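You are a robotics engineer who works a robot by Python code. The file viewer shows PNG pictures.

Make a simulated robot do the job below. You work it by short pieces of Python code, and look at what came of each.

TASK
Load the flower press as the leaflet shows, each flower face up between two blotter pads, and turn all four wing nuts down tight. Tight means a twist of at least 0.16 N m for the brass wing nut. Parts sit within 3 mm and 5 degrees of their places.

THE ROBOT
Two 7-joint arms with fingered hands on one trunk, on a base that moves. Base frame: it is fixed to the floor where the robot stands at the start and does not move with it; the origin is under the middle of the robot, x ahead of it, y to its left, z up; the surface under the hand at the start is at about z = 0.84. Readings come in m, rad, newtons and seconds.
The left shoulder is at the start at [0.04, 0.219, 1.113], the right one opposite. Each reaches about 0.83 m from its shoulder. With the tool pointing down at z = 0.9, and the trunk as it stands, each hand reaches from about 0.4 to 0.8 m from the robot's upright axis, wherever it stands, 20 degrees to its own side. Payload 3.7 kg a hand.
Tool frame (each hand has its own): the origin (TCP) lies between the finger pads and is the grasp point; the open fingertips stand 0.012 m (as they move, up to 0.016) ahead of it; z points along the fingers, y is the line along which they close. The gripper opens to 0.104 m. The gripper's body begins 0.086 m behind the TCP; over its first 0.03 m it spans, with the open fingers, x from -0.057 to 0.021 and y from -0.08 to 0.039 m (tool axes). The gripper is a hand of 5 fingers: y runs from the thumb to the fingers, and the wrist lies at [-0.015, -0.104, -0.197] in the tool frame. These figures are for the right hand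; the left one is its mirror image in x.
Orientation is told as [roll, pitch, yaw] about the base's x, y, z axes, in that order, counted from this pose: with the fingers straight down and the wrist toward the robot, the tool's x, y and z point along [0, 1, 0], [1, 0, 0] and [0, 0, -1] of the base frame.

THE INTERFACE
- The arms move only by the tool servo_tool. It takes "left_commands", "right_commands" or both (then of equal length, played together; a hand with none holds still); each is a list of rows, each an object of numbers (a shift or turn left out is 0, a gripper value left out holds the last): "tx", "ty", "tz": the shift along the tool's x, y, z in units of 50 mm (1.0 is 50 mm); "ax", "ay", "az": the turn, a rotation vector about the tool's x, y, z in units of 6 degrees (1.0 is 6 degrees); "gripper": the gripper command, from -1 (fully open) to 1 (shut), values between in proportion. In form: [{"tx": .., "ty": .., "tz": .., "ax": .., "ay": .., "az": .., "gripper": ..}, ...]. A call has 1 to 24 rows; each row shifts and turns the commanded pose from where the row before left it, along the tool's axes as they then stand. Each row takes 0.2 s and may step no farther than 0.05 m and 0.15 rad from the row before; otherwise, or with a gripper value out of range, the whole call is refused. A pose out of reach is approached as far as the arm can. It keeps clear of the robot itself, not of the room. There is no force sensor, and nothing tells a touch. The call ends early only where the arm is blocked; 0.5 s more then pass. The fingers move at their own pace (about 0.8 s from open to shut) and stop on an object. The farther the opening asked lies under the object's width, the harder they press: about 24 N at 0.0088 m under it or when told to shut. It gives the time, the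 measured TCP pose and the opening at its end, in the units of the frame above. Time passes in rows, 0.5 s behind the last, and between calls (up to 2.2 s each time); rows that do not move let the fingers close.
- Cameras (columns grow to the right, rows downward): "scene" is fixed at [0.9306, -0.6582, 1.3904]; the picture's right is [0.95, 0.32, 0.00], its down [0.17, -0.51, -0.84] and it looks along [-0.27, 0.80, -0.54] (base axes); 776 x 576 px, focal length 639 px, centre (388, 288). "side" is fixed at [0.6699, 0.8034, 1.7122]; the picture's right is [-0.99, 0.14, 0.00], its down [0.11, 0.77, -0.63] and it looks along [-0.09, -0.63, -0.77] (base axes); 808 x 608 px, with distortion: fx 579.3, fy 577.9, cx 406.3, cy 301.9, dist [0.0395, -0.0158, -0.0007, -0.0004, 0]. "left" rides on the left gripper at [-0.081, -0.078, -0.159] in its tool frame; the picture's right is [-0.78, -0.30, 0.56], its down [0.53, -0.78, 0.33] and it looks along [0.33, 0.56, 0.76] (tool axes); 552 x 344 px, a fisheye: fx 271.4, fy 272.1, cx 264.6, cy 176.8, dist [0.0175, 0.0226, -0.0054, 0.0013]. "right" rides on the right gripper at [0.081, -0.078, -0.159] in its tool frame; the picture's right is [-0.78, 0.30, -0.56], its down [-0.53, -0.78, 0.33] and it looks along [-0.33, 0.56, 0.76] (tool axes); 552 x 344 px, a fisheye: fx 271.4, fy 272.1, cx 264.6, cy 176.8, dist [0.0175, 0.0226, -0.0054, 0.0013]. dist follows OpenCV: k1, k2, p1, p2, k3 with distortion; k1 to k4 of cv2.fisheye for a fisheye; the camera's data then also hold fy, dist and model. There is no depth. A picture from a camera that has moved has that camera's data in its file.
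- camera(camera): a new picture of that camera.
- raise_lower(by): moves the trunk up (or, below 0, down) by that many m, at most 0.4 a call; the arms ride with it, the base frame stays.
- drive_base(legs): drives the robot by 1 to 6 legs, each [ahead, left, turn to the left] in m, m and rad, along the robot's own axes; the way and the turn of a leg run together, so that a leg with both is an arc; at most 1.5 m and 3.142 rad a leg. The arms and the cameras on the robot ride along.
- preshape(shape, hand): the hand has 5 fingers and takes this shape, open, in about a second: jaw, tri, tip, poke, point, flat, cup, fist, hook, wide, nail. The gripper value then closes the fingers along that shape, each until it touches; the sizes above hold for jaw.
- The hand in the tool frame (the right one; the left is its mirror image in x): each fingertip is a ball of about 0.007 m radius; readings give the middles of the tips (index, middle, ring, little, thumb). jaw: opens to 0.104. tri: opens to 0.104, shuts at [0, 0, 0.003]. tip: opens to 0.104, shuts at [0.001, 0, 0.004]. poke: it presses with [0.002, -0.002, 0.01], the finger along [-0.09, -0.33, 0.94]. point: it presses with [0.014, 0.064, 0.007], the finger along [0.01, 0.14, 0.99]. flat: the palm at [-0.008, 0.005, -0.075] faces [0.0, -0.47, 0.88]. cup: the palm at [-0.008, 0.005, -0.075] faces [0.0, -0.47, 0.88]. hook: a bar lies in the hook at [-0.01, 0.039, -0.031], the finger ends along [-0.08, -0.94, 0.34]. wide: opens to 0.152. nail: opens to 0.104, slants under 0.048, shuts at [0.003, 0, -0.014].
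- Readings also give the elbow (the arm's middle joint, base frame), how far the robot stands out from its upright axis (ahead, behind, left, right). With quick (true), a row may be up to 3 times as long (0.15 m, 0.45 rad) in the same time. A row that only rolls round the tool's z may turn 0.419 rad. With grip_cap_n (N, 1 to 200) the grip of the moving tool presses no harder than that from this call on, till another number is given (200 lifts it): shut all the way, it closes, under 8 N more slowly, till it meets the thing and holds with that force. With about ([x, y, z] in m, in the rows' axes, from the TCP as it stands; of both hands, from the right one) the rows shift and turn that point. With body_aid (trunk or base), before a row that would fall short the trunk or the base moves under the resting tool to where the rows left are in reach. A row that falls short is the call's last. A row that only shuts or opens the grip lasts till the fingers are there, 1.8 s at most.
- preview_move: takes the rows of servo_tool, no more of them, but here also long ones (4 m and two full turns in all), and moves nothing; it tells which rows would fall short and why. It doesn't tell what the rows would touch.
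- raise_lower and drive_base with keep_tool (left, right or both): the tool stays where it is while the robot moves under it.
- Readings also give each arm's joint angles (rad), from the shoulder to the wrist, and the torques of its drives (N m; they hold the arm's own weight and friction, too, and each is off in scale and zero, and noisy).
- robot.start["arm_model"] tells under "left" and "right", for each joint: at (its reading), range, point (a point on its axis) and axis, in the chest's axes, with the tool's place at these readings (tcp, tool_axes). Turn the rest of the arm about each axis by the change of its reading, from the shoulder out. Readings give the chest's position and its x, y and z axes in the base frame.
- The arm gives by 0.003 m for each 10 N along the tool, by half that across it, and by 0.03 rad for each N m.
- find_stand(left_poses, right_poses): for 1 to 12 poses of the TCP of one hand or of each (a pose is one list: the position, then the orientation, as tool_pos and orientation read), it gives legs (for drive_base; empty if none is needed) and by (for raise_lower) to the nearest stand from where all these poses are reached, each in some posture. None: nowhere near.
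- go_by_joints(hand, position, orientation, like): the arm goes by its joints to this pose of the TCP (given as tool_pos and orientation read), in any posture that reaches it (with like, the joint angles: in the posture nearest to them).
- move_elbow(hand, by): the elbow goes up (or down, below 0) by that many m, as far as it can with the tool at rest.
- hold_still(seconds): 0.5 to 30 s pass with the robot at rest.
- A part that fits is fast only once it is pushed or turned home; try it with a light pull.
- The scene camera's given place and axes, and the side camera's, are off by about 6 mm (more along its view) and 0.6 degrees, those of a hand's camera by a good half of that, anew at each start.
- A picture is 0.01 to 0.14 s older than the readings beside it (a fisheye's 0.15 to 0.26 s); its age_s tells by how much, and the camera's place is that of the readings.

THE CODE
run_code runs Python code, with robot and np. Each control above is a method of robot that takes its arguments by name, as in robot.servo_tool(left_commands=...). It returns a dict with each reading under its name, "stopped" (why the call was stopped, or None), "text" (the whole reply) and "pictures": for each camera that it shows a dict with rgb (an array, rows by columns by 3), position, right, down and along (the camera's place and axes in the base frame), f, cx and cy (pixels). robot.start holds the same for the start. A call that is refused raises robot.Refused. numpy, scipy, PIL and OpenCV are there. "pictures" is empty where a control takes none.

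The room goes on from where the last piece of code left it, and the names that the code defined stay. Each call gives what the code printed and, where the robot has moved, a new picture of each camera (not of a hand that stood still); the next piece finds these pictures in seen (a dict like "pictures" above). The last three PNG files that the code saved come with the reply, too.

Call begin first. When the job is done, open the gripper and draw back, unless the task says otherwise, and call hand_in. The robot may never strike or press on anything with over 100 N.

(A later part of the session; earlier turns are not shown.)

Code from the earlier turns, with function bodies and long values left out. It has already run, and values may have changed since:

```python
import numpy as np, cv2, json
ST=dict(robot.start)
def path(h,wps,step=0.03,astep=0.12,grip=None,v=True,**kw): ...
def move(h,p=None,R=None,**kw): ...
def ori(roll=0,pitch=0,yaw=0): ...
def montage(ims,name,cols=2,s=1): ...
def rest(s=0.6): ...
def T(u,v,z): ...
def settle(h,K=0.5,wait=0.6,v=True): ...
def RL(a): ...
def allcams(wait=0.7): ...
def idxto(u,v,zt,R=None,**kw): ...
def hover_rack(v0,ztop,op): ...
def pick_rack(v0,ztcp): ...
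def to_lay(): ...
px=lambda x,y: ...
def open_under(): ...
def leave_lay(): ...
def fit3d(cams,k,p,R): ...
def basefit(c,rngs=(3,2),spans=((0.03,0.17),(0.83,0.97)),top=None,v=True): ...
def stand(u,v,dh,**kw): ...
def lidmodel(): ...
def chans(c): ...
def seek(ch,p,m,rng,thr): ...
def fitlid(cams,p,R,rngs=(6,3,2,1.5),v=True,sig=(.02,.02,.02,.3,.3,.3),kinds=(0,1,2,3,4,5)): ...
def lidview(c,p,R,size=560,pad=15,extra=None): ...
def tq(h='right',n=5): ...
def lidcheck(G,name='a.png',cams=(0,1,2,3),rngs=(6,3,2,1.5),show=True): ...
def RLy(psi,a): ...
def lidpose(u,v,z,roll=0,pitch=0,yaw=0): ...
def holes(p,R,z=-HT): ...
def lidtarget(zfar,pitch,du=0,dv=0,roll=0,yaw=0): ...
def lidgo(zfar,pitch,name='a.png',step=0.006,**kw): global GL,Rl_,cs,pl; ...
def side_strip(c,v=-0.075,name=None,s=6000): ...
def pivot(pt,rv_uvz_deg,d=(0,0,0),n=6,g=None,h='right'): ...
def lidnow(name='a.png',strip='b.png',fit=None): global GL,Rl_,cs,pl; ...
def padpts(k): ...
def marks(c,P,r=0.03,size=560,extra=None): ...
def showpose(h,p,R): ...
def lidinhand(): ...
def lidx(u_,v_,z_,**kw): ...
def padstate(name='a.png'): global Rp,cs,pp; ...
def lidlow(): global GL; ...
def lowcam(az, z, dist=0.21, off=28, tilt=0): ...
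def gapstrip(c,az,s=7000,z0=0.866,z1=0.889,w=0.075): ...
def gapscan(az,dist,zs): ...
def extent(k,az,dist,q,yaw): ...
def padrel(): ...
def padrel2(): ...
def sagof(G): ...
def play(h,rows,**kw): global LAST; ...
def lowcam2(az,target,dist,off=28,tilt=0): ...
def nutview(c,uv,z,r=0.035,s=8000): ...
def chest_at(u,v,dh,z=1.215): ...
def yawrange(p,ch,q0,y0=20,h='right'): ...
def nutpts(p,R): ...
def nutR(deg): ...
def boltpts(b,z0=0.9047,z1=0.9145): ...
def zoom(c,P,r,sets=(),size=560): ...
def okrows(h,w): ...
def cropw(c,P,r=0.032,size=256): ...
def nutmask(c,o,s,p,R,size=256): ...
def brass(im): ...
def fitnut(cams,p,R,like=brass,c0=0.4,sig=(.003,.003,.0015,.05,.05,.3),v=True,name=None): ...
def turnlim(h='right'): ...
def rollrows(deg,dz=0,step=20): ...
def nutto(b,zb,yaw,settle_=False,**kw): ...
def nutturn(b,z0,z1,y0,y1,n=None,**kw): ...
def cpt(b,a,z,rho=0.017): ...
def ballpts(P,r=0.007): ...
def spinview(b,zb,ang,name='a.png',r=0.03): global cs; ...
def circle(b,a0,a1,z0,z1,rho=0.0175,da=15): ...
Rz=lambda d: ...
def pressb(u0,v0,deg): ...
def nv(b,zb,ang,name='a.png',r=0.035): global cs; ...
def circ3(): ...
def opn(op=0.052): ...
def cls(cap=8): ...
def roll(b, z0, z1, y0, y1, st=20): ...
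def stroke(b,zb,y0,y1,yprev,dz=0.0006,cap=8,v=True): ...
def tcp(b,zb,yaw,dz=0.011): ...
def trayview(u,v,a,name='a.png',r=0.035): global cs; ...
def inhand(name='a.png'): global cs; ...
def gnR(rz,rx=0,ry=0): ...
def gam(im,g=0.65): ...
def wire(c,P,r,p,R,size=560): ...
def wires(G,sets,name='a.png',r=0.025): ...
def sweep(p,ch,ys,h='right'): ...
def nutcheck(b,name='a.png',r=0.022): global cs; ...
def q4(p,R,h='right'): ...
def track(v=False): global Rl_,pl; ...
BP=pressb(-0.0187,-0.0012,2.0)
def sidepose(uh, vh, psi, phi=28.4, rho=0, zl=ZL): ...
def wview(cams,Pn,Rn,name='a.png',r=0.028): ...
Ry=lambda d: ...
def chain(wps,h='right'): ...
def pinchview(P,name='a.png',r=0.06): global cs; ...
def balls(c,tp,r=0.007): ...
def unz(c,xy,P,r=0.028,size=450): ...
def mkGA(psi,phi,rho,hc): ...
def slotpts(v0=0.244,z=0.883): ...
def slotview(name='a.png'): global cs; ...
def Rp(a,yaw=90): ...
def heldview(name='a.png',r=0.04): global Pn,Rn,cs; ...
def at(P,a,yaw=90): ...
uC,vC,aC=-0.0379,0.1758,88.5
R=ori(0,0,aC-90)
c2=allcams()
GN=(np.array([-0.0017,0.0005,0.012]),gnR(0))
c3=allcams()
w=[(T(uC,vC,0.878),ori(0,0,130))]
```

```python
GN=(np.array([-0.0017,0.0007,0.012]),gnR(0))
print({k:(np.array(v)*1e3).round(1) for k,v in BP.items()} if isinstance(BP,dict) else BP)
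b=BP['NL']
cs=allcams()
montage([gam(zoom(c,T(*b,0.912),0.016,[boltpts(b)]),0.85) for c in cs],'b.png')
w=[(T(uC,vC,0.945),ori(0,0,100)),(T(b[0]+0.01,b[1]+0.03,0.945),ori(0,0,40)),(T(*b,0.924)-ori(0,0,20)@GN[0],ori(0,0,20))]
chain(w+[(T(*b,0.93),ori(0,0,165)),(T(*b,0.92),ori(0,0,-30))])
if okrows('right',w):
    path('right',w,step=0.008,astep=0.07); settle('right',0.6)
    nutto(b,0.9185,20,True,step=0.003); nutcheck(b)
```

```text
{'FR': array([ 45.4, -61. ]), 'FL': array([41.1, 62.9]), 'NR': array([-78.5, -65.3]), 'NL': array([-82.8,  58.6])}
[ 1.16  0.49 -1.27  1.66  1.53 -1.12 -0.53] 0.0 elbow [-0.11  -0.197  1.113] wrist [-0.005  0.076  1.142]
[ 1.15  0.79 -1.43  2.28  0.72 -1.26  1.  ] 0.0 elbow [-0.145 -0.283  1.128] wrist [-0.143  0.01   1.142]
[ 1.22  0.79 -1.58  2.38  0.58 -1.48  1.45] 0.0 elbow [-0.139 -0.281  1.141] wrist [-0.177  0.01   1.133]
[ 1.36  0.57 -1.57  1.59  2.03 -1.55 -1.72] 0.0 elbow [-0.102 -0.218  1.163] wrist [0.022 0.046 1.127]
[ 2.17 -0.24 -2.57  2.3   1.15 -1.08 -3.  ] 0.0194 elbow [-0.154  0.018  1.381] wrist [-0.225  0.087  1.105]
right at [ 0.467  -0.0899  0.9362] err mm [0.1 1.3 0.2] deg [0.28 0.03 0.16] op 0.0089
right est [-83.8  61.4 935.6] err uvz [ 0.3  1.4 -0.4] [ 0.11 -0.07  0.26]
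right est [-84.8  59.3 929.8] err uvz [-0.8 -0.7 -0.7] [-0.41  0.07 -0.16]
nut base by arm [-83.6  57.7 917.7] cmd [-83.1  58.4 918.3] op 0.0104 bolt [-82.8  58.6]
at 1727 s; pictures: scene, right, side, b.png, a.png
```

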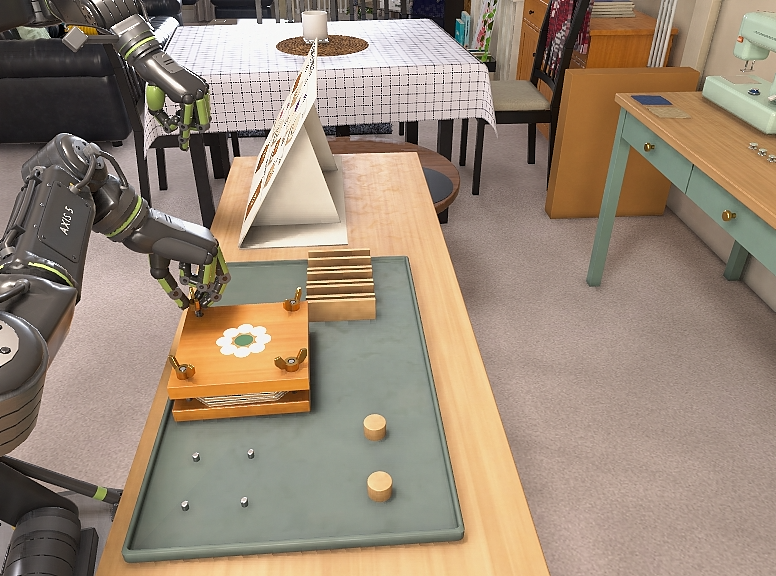

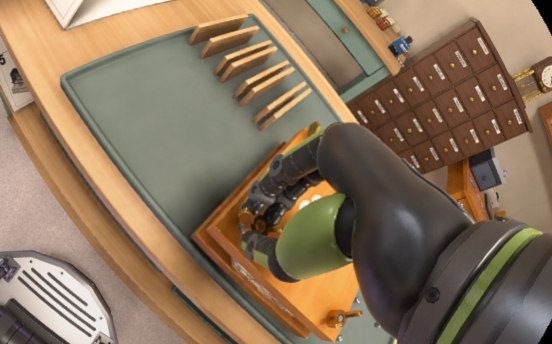

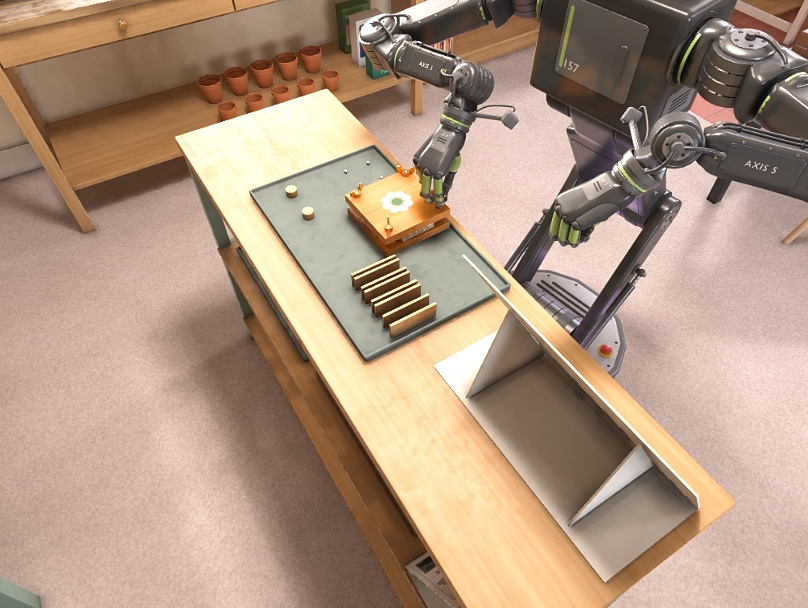

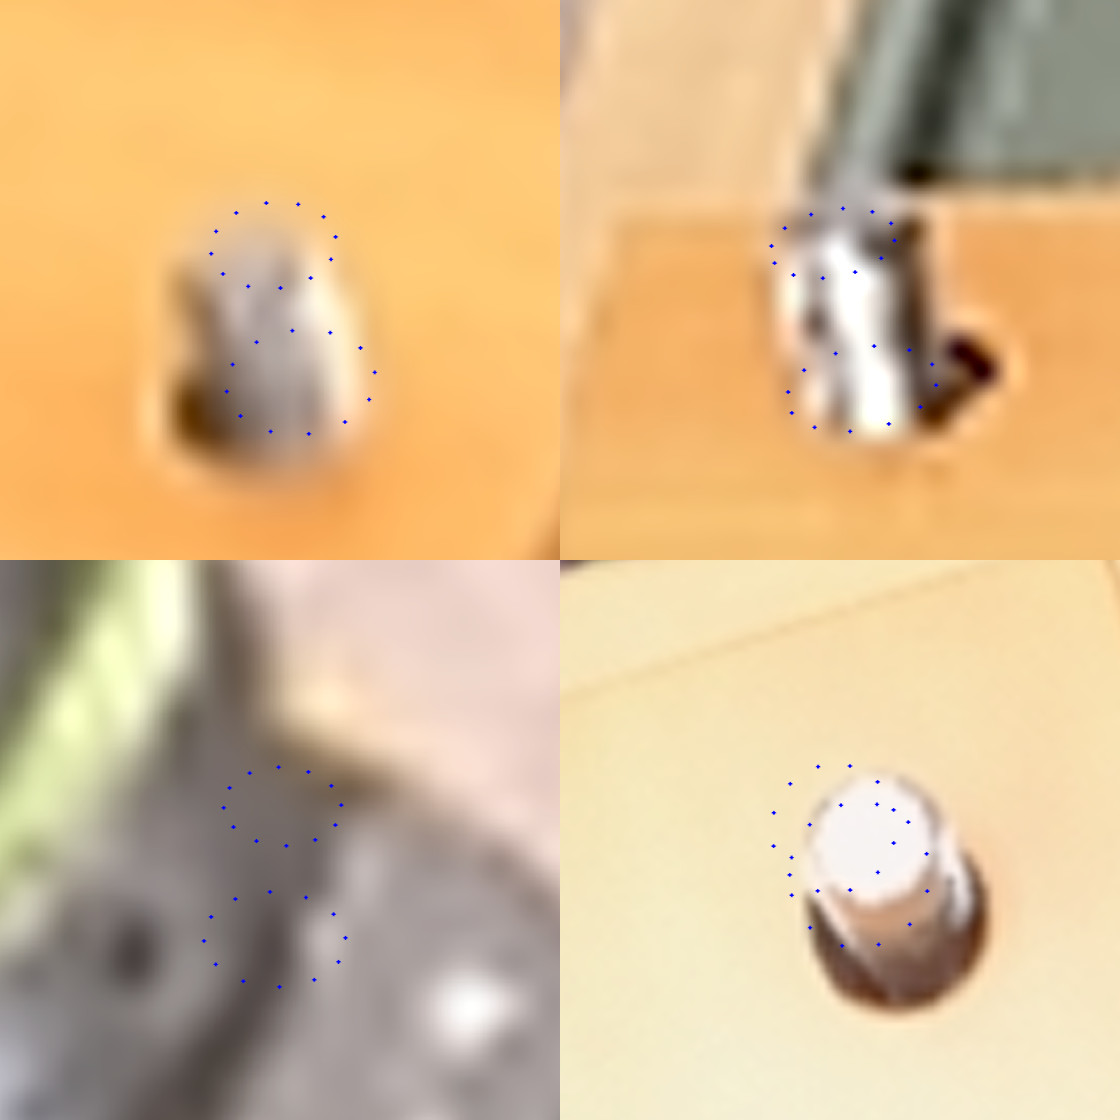

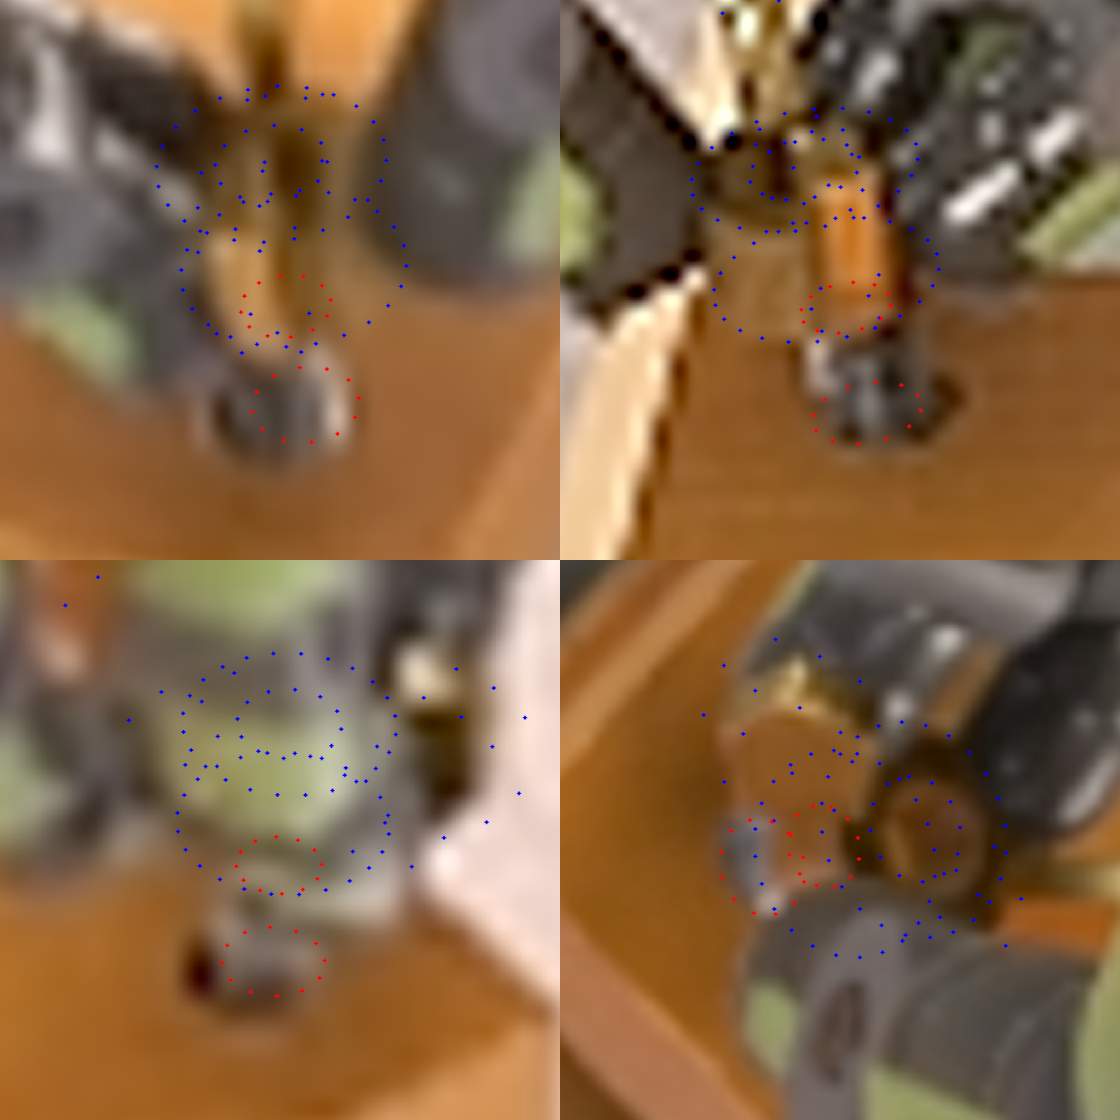

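```python
b=np.array([-0.0820,0.0596])
nutto(b,0.9185,20,False,step=0.002); settle('right',0.5); nutto(b,0.9185,20,False,step=0.002)
nutcheck(b); wires(GN,[(cs,0),(cs,1),(cs,2),(cs,3)],'b.png')
print(np.array(ST['right_fingertips'])[[0,1,4]])
```

```text
right est [-84.1  60.6 930.2] err uvz [-0.8 -0.4 -0.3] [ 0.07  0.1  -0.18]
nut base by arm [-81.8  60.1 918. ] cmd [-82.   59.6 918.5] op 0.0105 bolt [-82.   59.6]
[[ 0.0075  0.0076  0.0037]
 [-0.0105  0.0109  0.0035]
 [ 0.0003 -0.0127  0.0024]]
at 1729 s; pictures: scene, right, side, a.png, b.png
```

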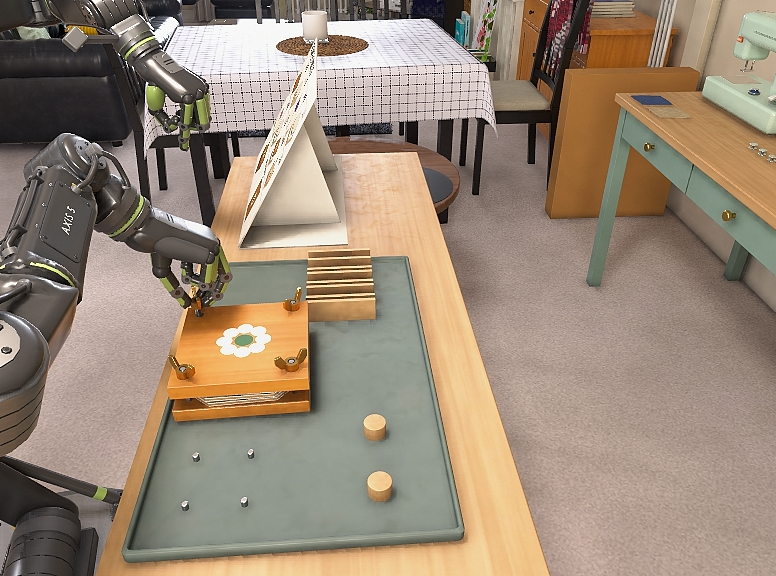

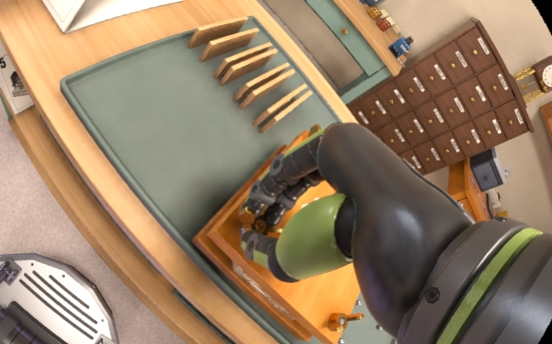

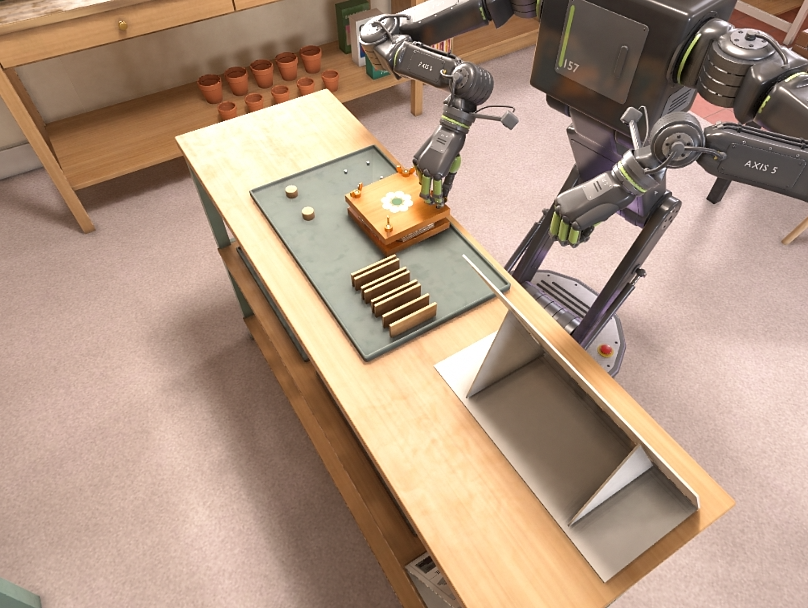

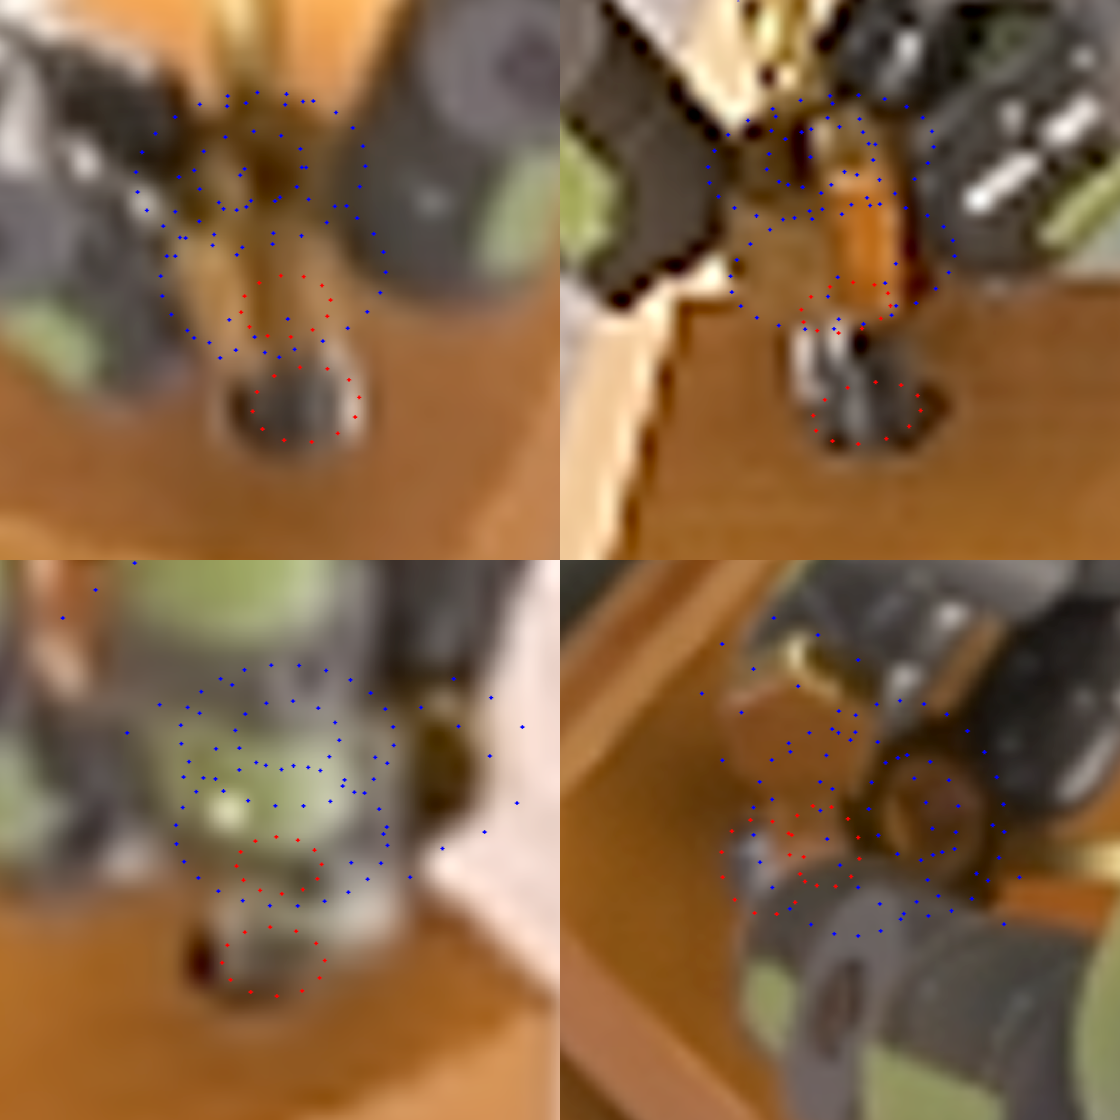

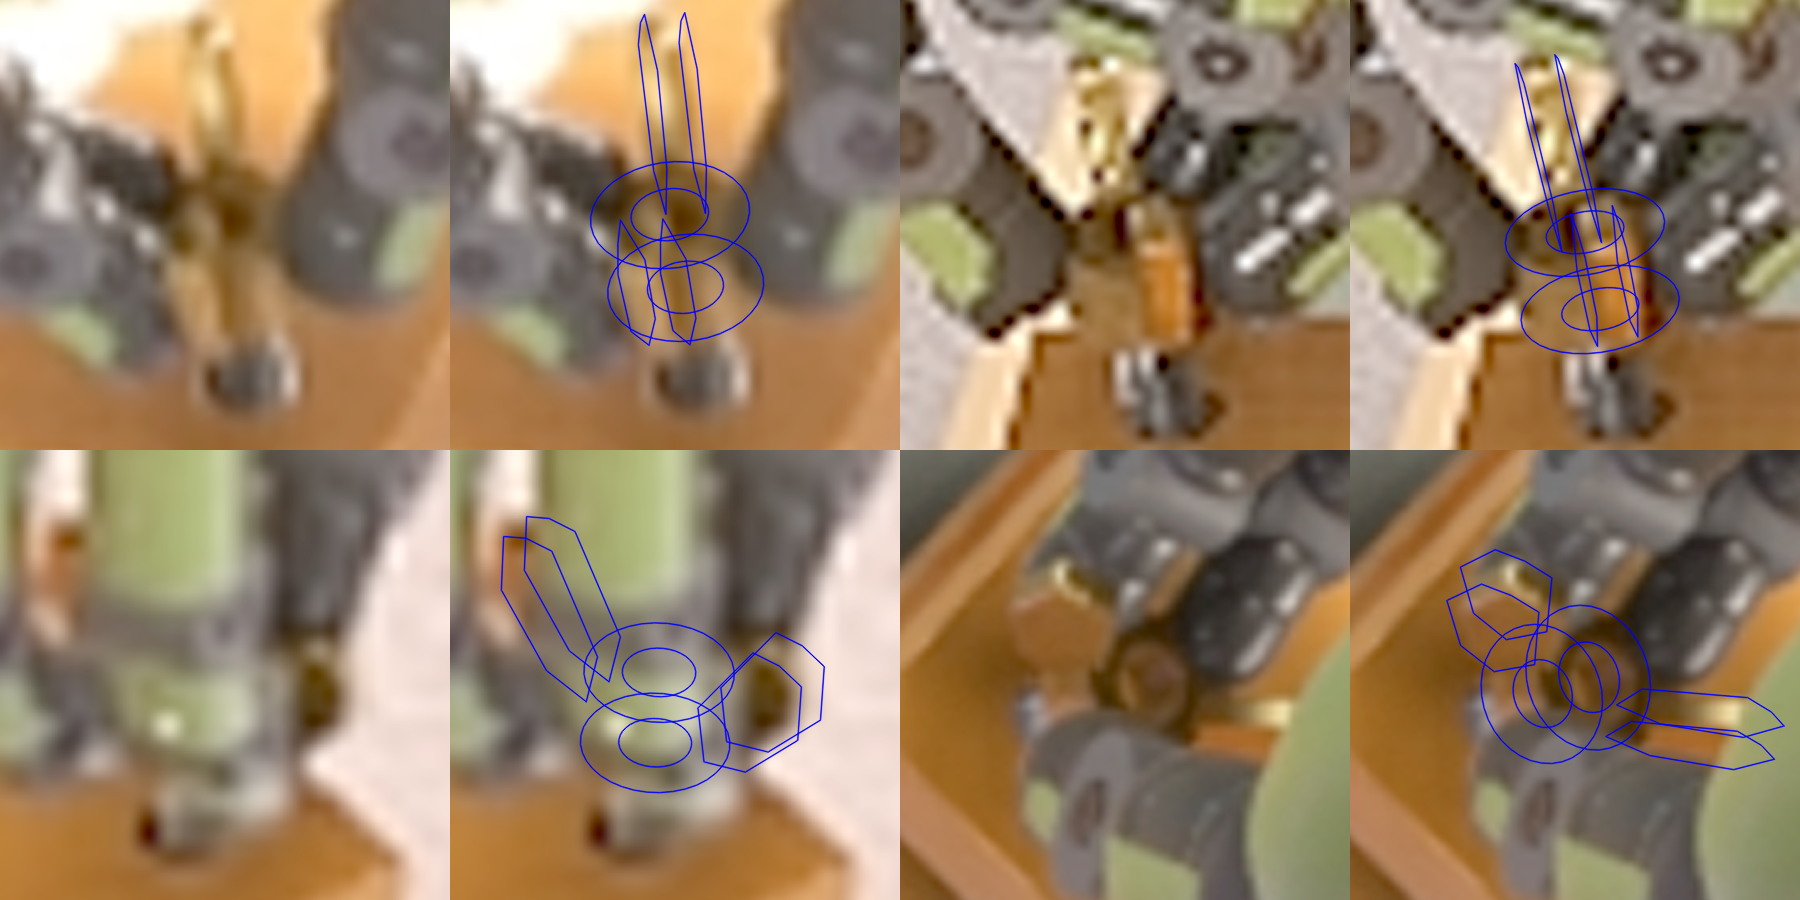

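```python
GN=(np.array([-0.0030,0.0005,0.012]),gnR(0))
nutto(b,0.921,20,step=0.002)
chain([(T(*b,0.933),ori(0,0,90)),(T(*b,0.933),ori(0,0,165)),(T(*b,0.922),ori(0,0,165)),(T(*b,0.921),ori(0,0,70)),(T(*b,0.921),ori(0,0,-25))])
if nutturn(b,0.921,0.921,20,165):
    settle('right',0.6); nutto(b,0.918,165,step=0.002); settle('right',0.5); nutto(b,0.918,165,step=0.002)
    nutcheck(b); wires(GN,[(cs,0),(cs,1),(cs,2),(cs,3)],'b.png')
    print(np.array(ST['right_fingertips'])[[0,1,4]])
```

```text
[ 0.98  0.91 -1.18  2.06  1.45 -1.05 -0.38] 0.0 elbow [-0.178 -0.316  1.112] wrist [-0.067 -0.045  1.13 ]
[ 1.36  0.57 -1.57  1.59  2.04 -1.55 -1.72] 0.0 elbow [-0.101 -0.217  1.165] wrist [0.023 0.047 1.13 ]
[ 1.34  0.56 -1.57  1.57  2.02 -1.54 -1.74] 0.0 elbow [-0.102 -0.216  1.159] wrist [0.023 0.047 1.119]
[ 0.9   0.93 -1.18  2.18  1.09 -1.01  0.13] 0.0 elbow [-0.191 -0.323  1.101] wrist [-0.104 -0.044  1.118]
[ 1.61  0.4  -2.    2.21  0.94 -1.73  2.5 ] 0.0 elbow [-0.082 -0.164  1.224] wrist [-0.183  0.09   1.118]
right est [-80.9  56.3 933.3] err uvz [ 1.4 -0.3  0.3] [-0.1   0.33 -0.32]
right est [-81.   56.1 929.5] err uvz [ 1.2 -0.5 -0.5] [-0.13 -0.15  0.13]
nut base by arm [-81.8  59.4 918.2] cmd [-82.   59.6 918. ] op 0.0097 bolt [-82.   59.6]
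[[ 0.0095  0.0085  0.0036]
 [-0.0105  0.0109  0.0035]
 [ 0.0003 -0.0127  0.0024]]
at 1737 s; pictures: scene, right, side, a.png, b.png
```

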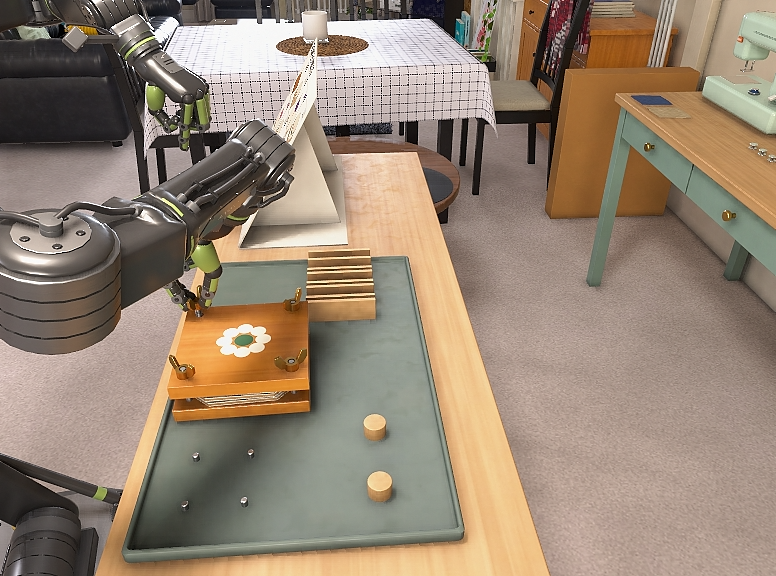

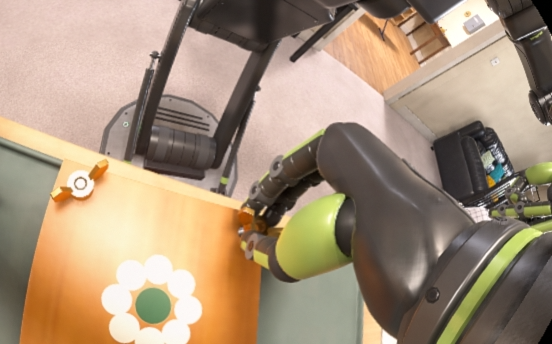

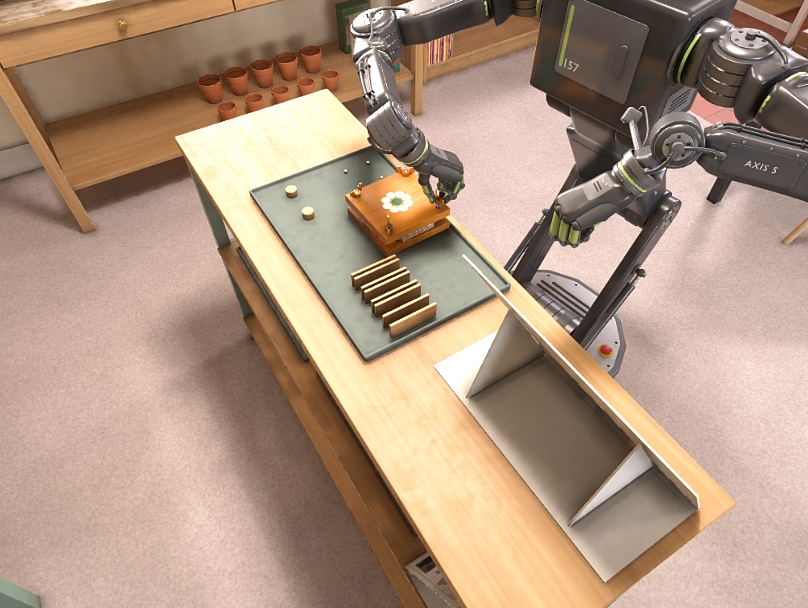

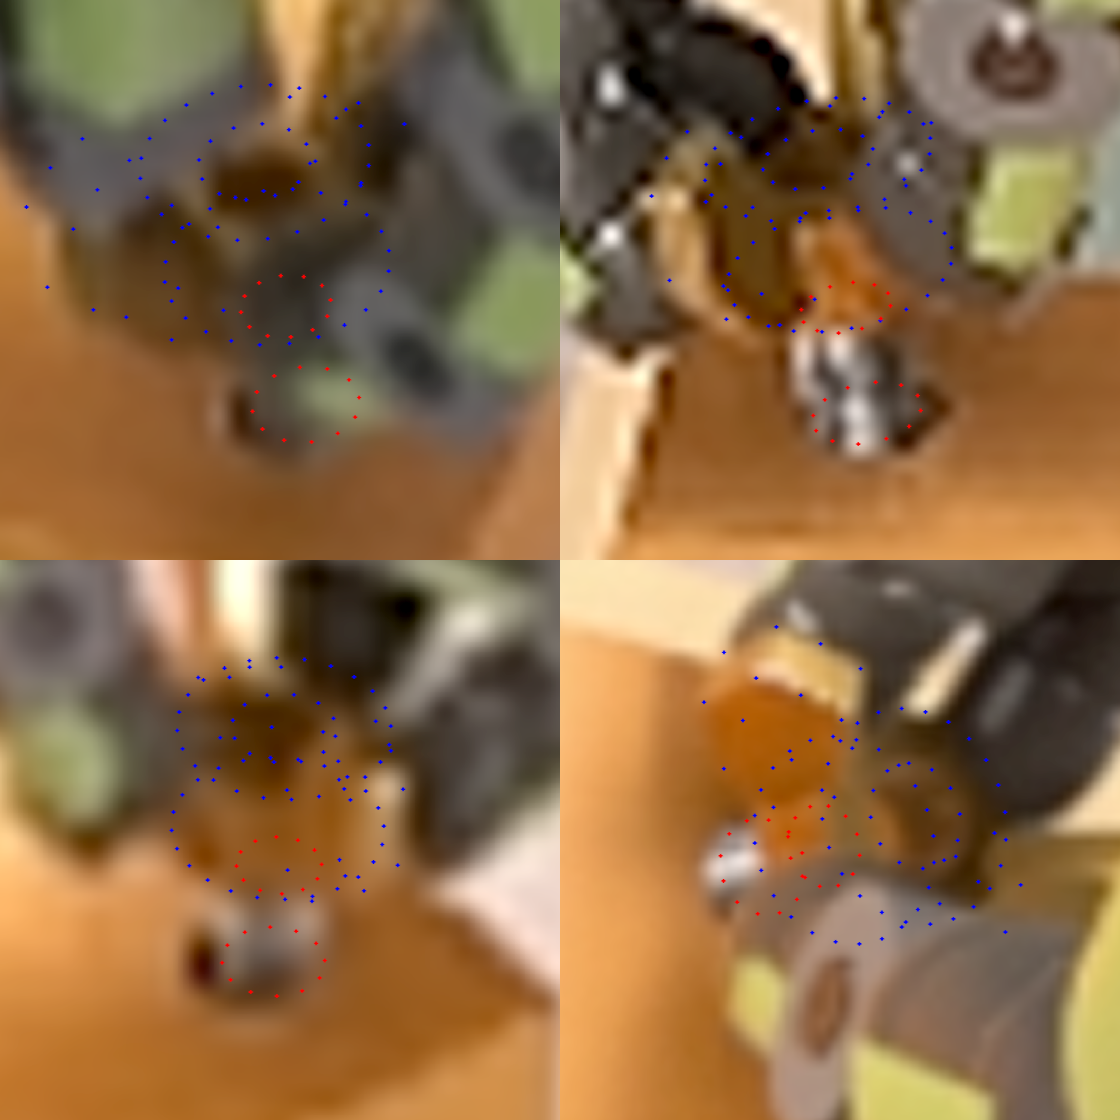

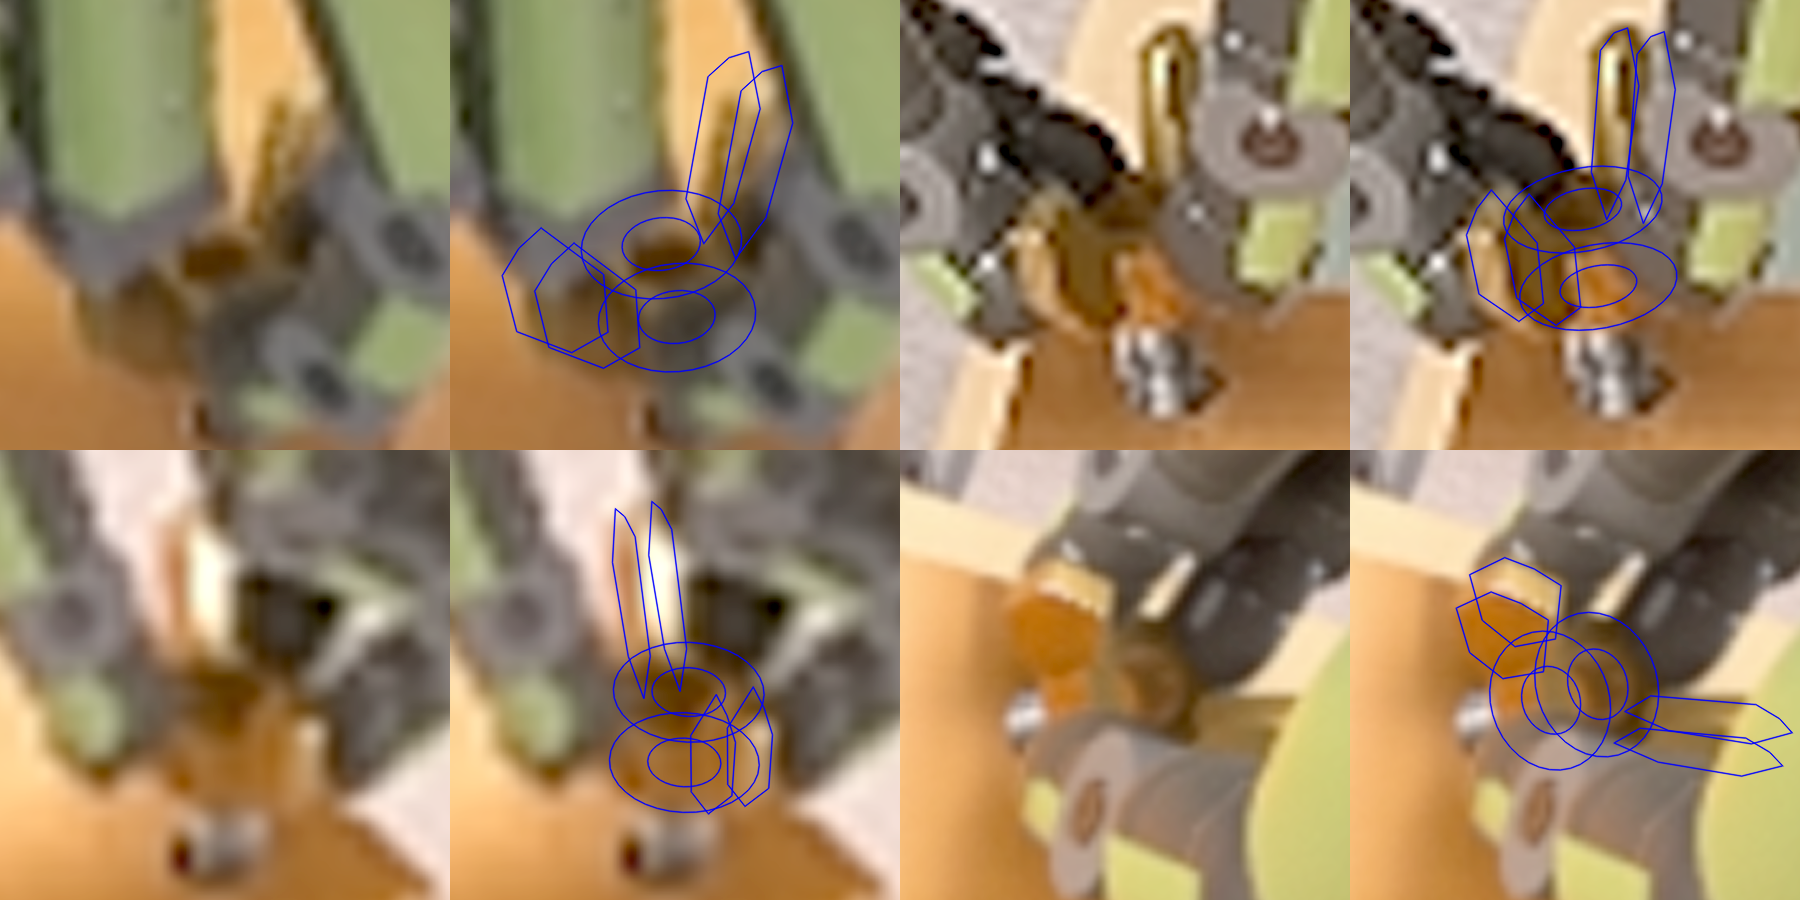

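```python
nutto(b,0.9155,165,step=0.0015); settle('right',0.5)
nutto(b,0.9118,165,step=0.0015); settle('right',0)
nutcheck(b)
print(np.array(ST['right_fingertips'])[[0,1,4]])
```

```text
right est [-82.4  57.8 927.3] err uvz [-0.1  1.2 -0.2] [-0.14 -0.12  0.09]
right est [-82.3  57.  923.7] err uvz [-0.   0.5 -0.1] [-0.14 -0.15  0.15]
nut base by arm [-82.1  60.  911.8] cmd [-82.   59.6 911.8] op 0.0097 bolt [-82.   59.6]
[[ 0.0075  0.0079  0.0039]
 [-0.0105  0.0109  0.0035]
 [ 0.0003 -0.0127  0.0024]]
at 1740 s; pictures: scene, right, side, a.png
```

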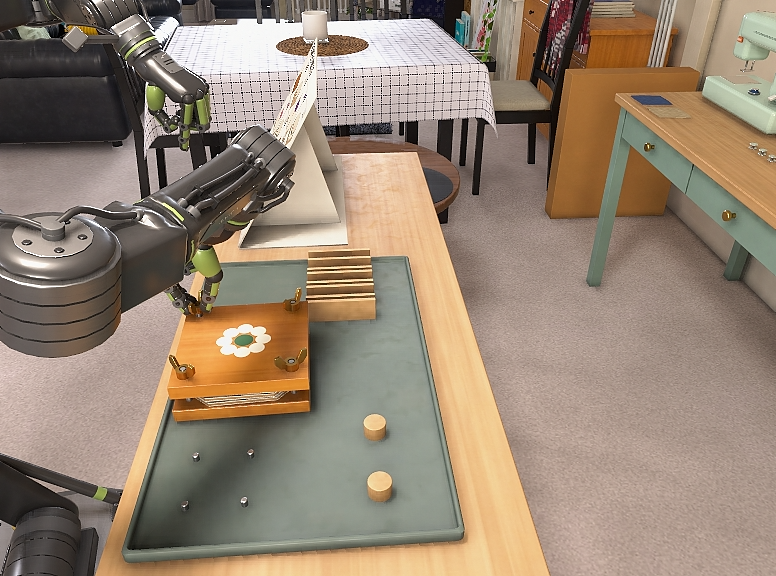

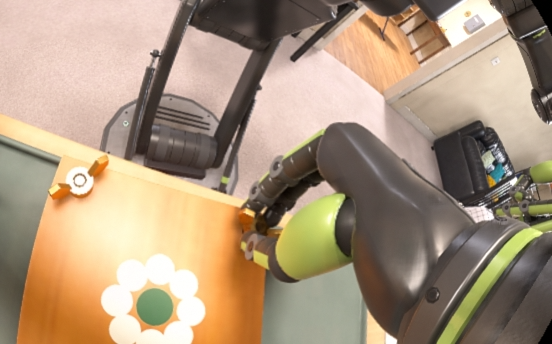

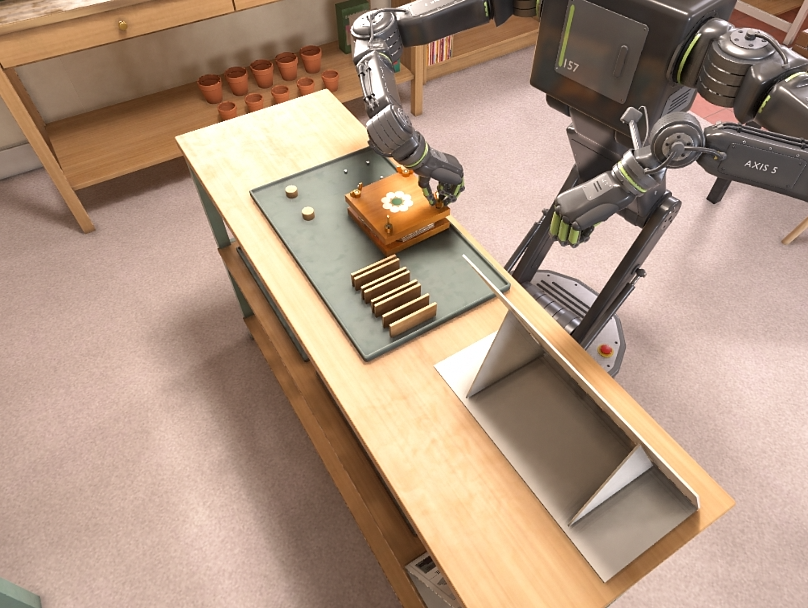

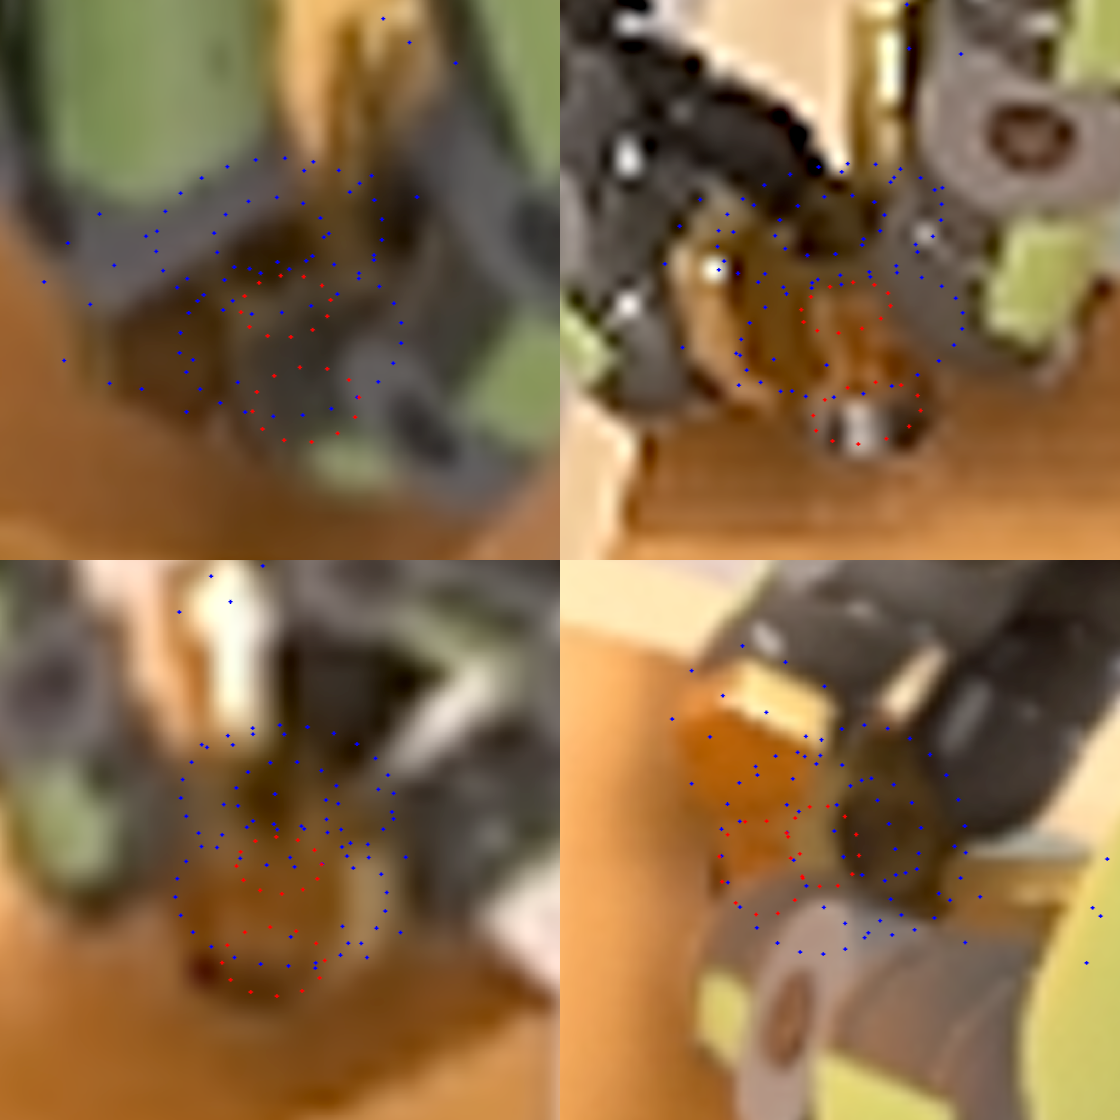

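```python
track()
nutto(b,0.9102,165,step=0.0015); settle('right',0)
nutturn(b,0.9102,0.9100,165,120); print(ST['right_joint torques'][4:],ST['right_opening'])
if track():
    settle('right',0)
    nutturn(b,0.9100,0.9097,120,50); print(ST['right_joint torques'][4:],ST['right_opening'])
    if track():
        nutturn(b,0.9097,0.9094,50,-25); print(ST['right_joint torques'][4:],ST['right_opening']); track(); settle('right',0)
nutcheck(b); print(np.array(ST['right_fingertips'])[[0,1,4]])
```

```text
lid [-16.9  -0.3 895.7] [-0.4 -0.1  1.7]
right est [-82.5  57.  923.4] err uvz [-0.2  0.4  1.2] [-0.12 -0.08  0.15]
[0.91, -0.08, 0.0] 0.01
  lid [-16.9  -1.2 896. ] [-0.5  0.3  1.9]
right est [-85.3  57.6 923.6] err uvz [-0.9 -0.1  1.6] [0.04 0.23 0.21]
[0.06, 0.49, 0.03] 0.0096
  lid [-17.1  -1.4 895.9] [-0.5  0.   1.8]
[-0.63, -0.13, 0.15] 0.0095
  lid [-17.2  -0.7 895.7] [-0.2  0.8  1.8]
right est [-81.4  62.2 921.8] err uvz [-0.2 -0.3  0.4] [-0.06  0.04  0.15]
nut base by arm [-82.2  59.2 909.7] cmd [-82.   59.6 909.4] op 0.0092 bolt [-82.   59.6]
[[ 0.0079  0.0092  0.0045]
 [-0.0087  0.0116  0.0033]
 [-0.0002 -0.0135  0.0023]]
at 1750 s; pictures: scene, right, side, a.png
```

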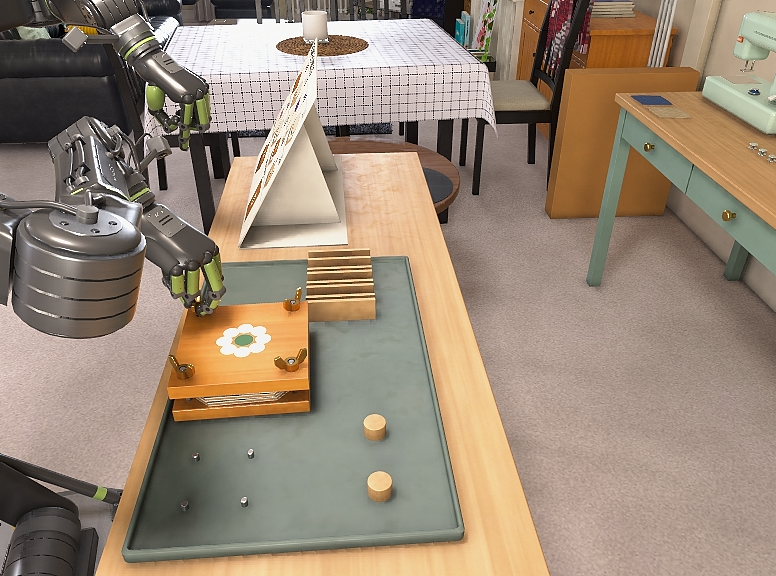

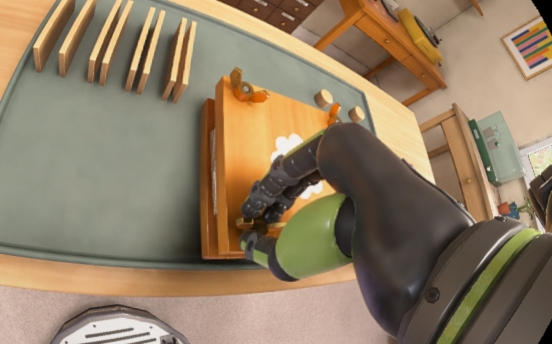

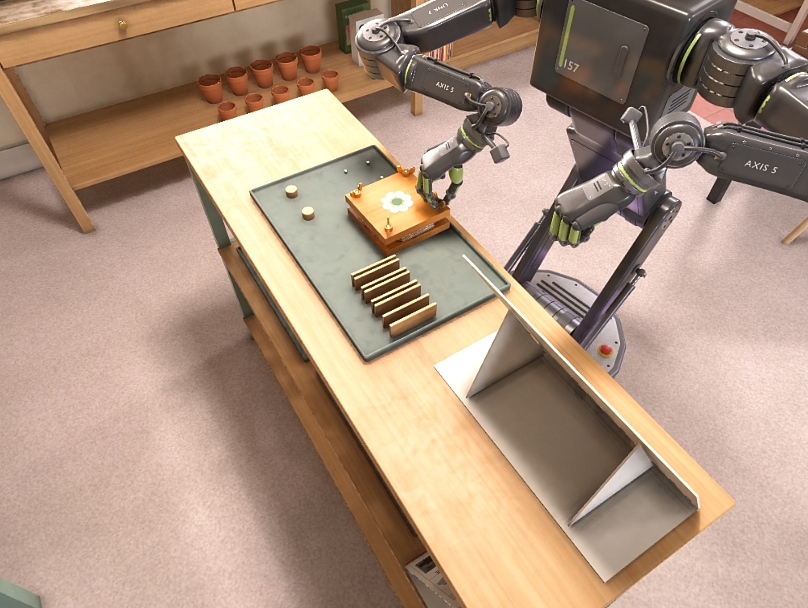

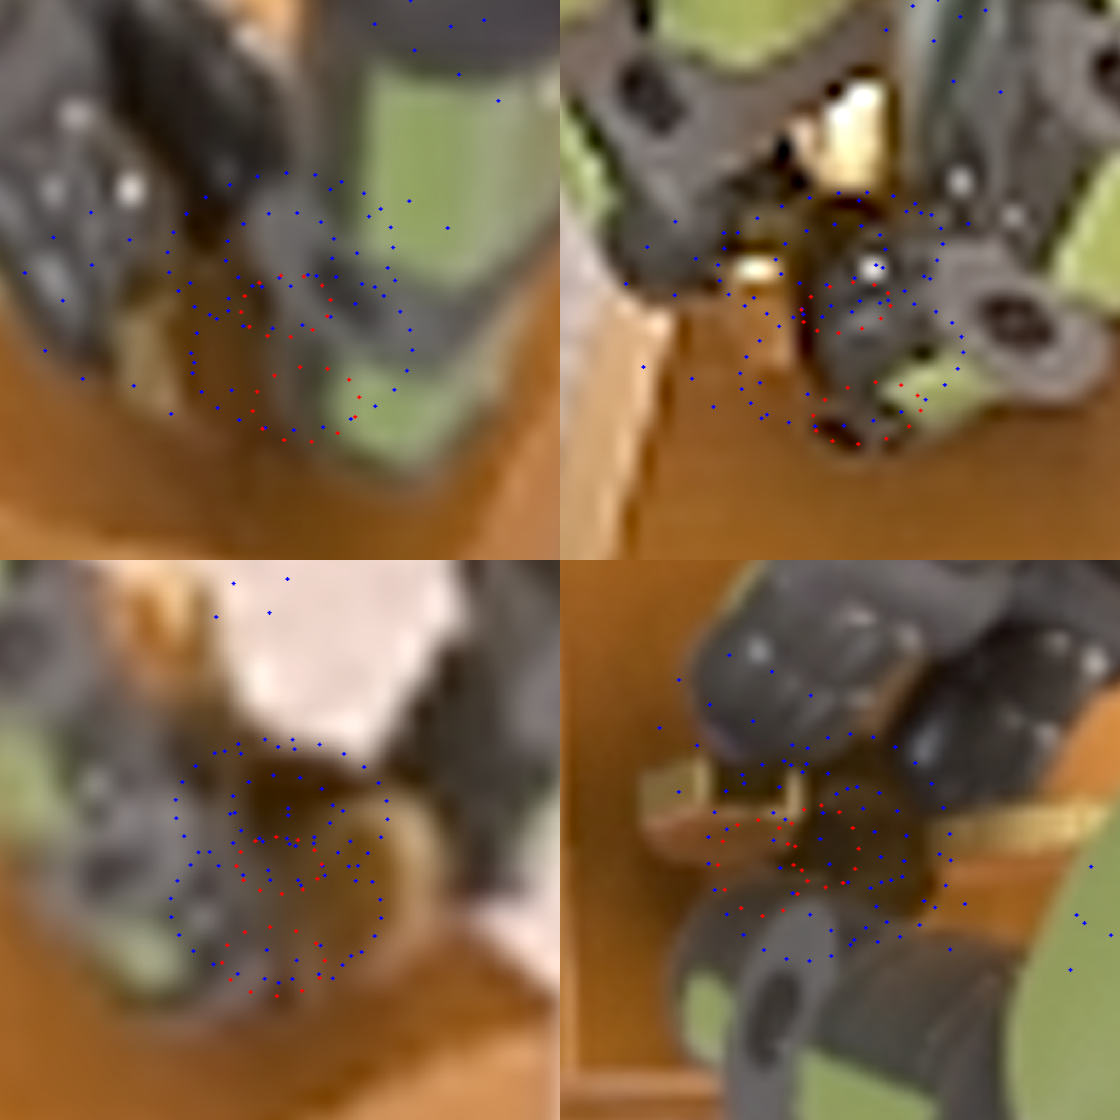

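```python
opn(); BP['NL']=b
nv(b,0.9105,88); track()
```

```text
tips [[34.8, -2.6, 8.1], [27.6, -18.0, 7.3], [-16.0, -16.0, 66.3], [-21.9, -26.8, 73.7], [-29.2, 18.0, 8.6]]
  lid [-16.9  -0.6 895.9] [-0.3  0.4  1.7]
at 1752 s; pictures: scene, right, side, a.png
```

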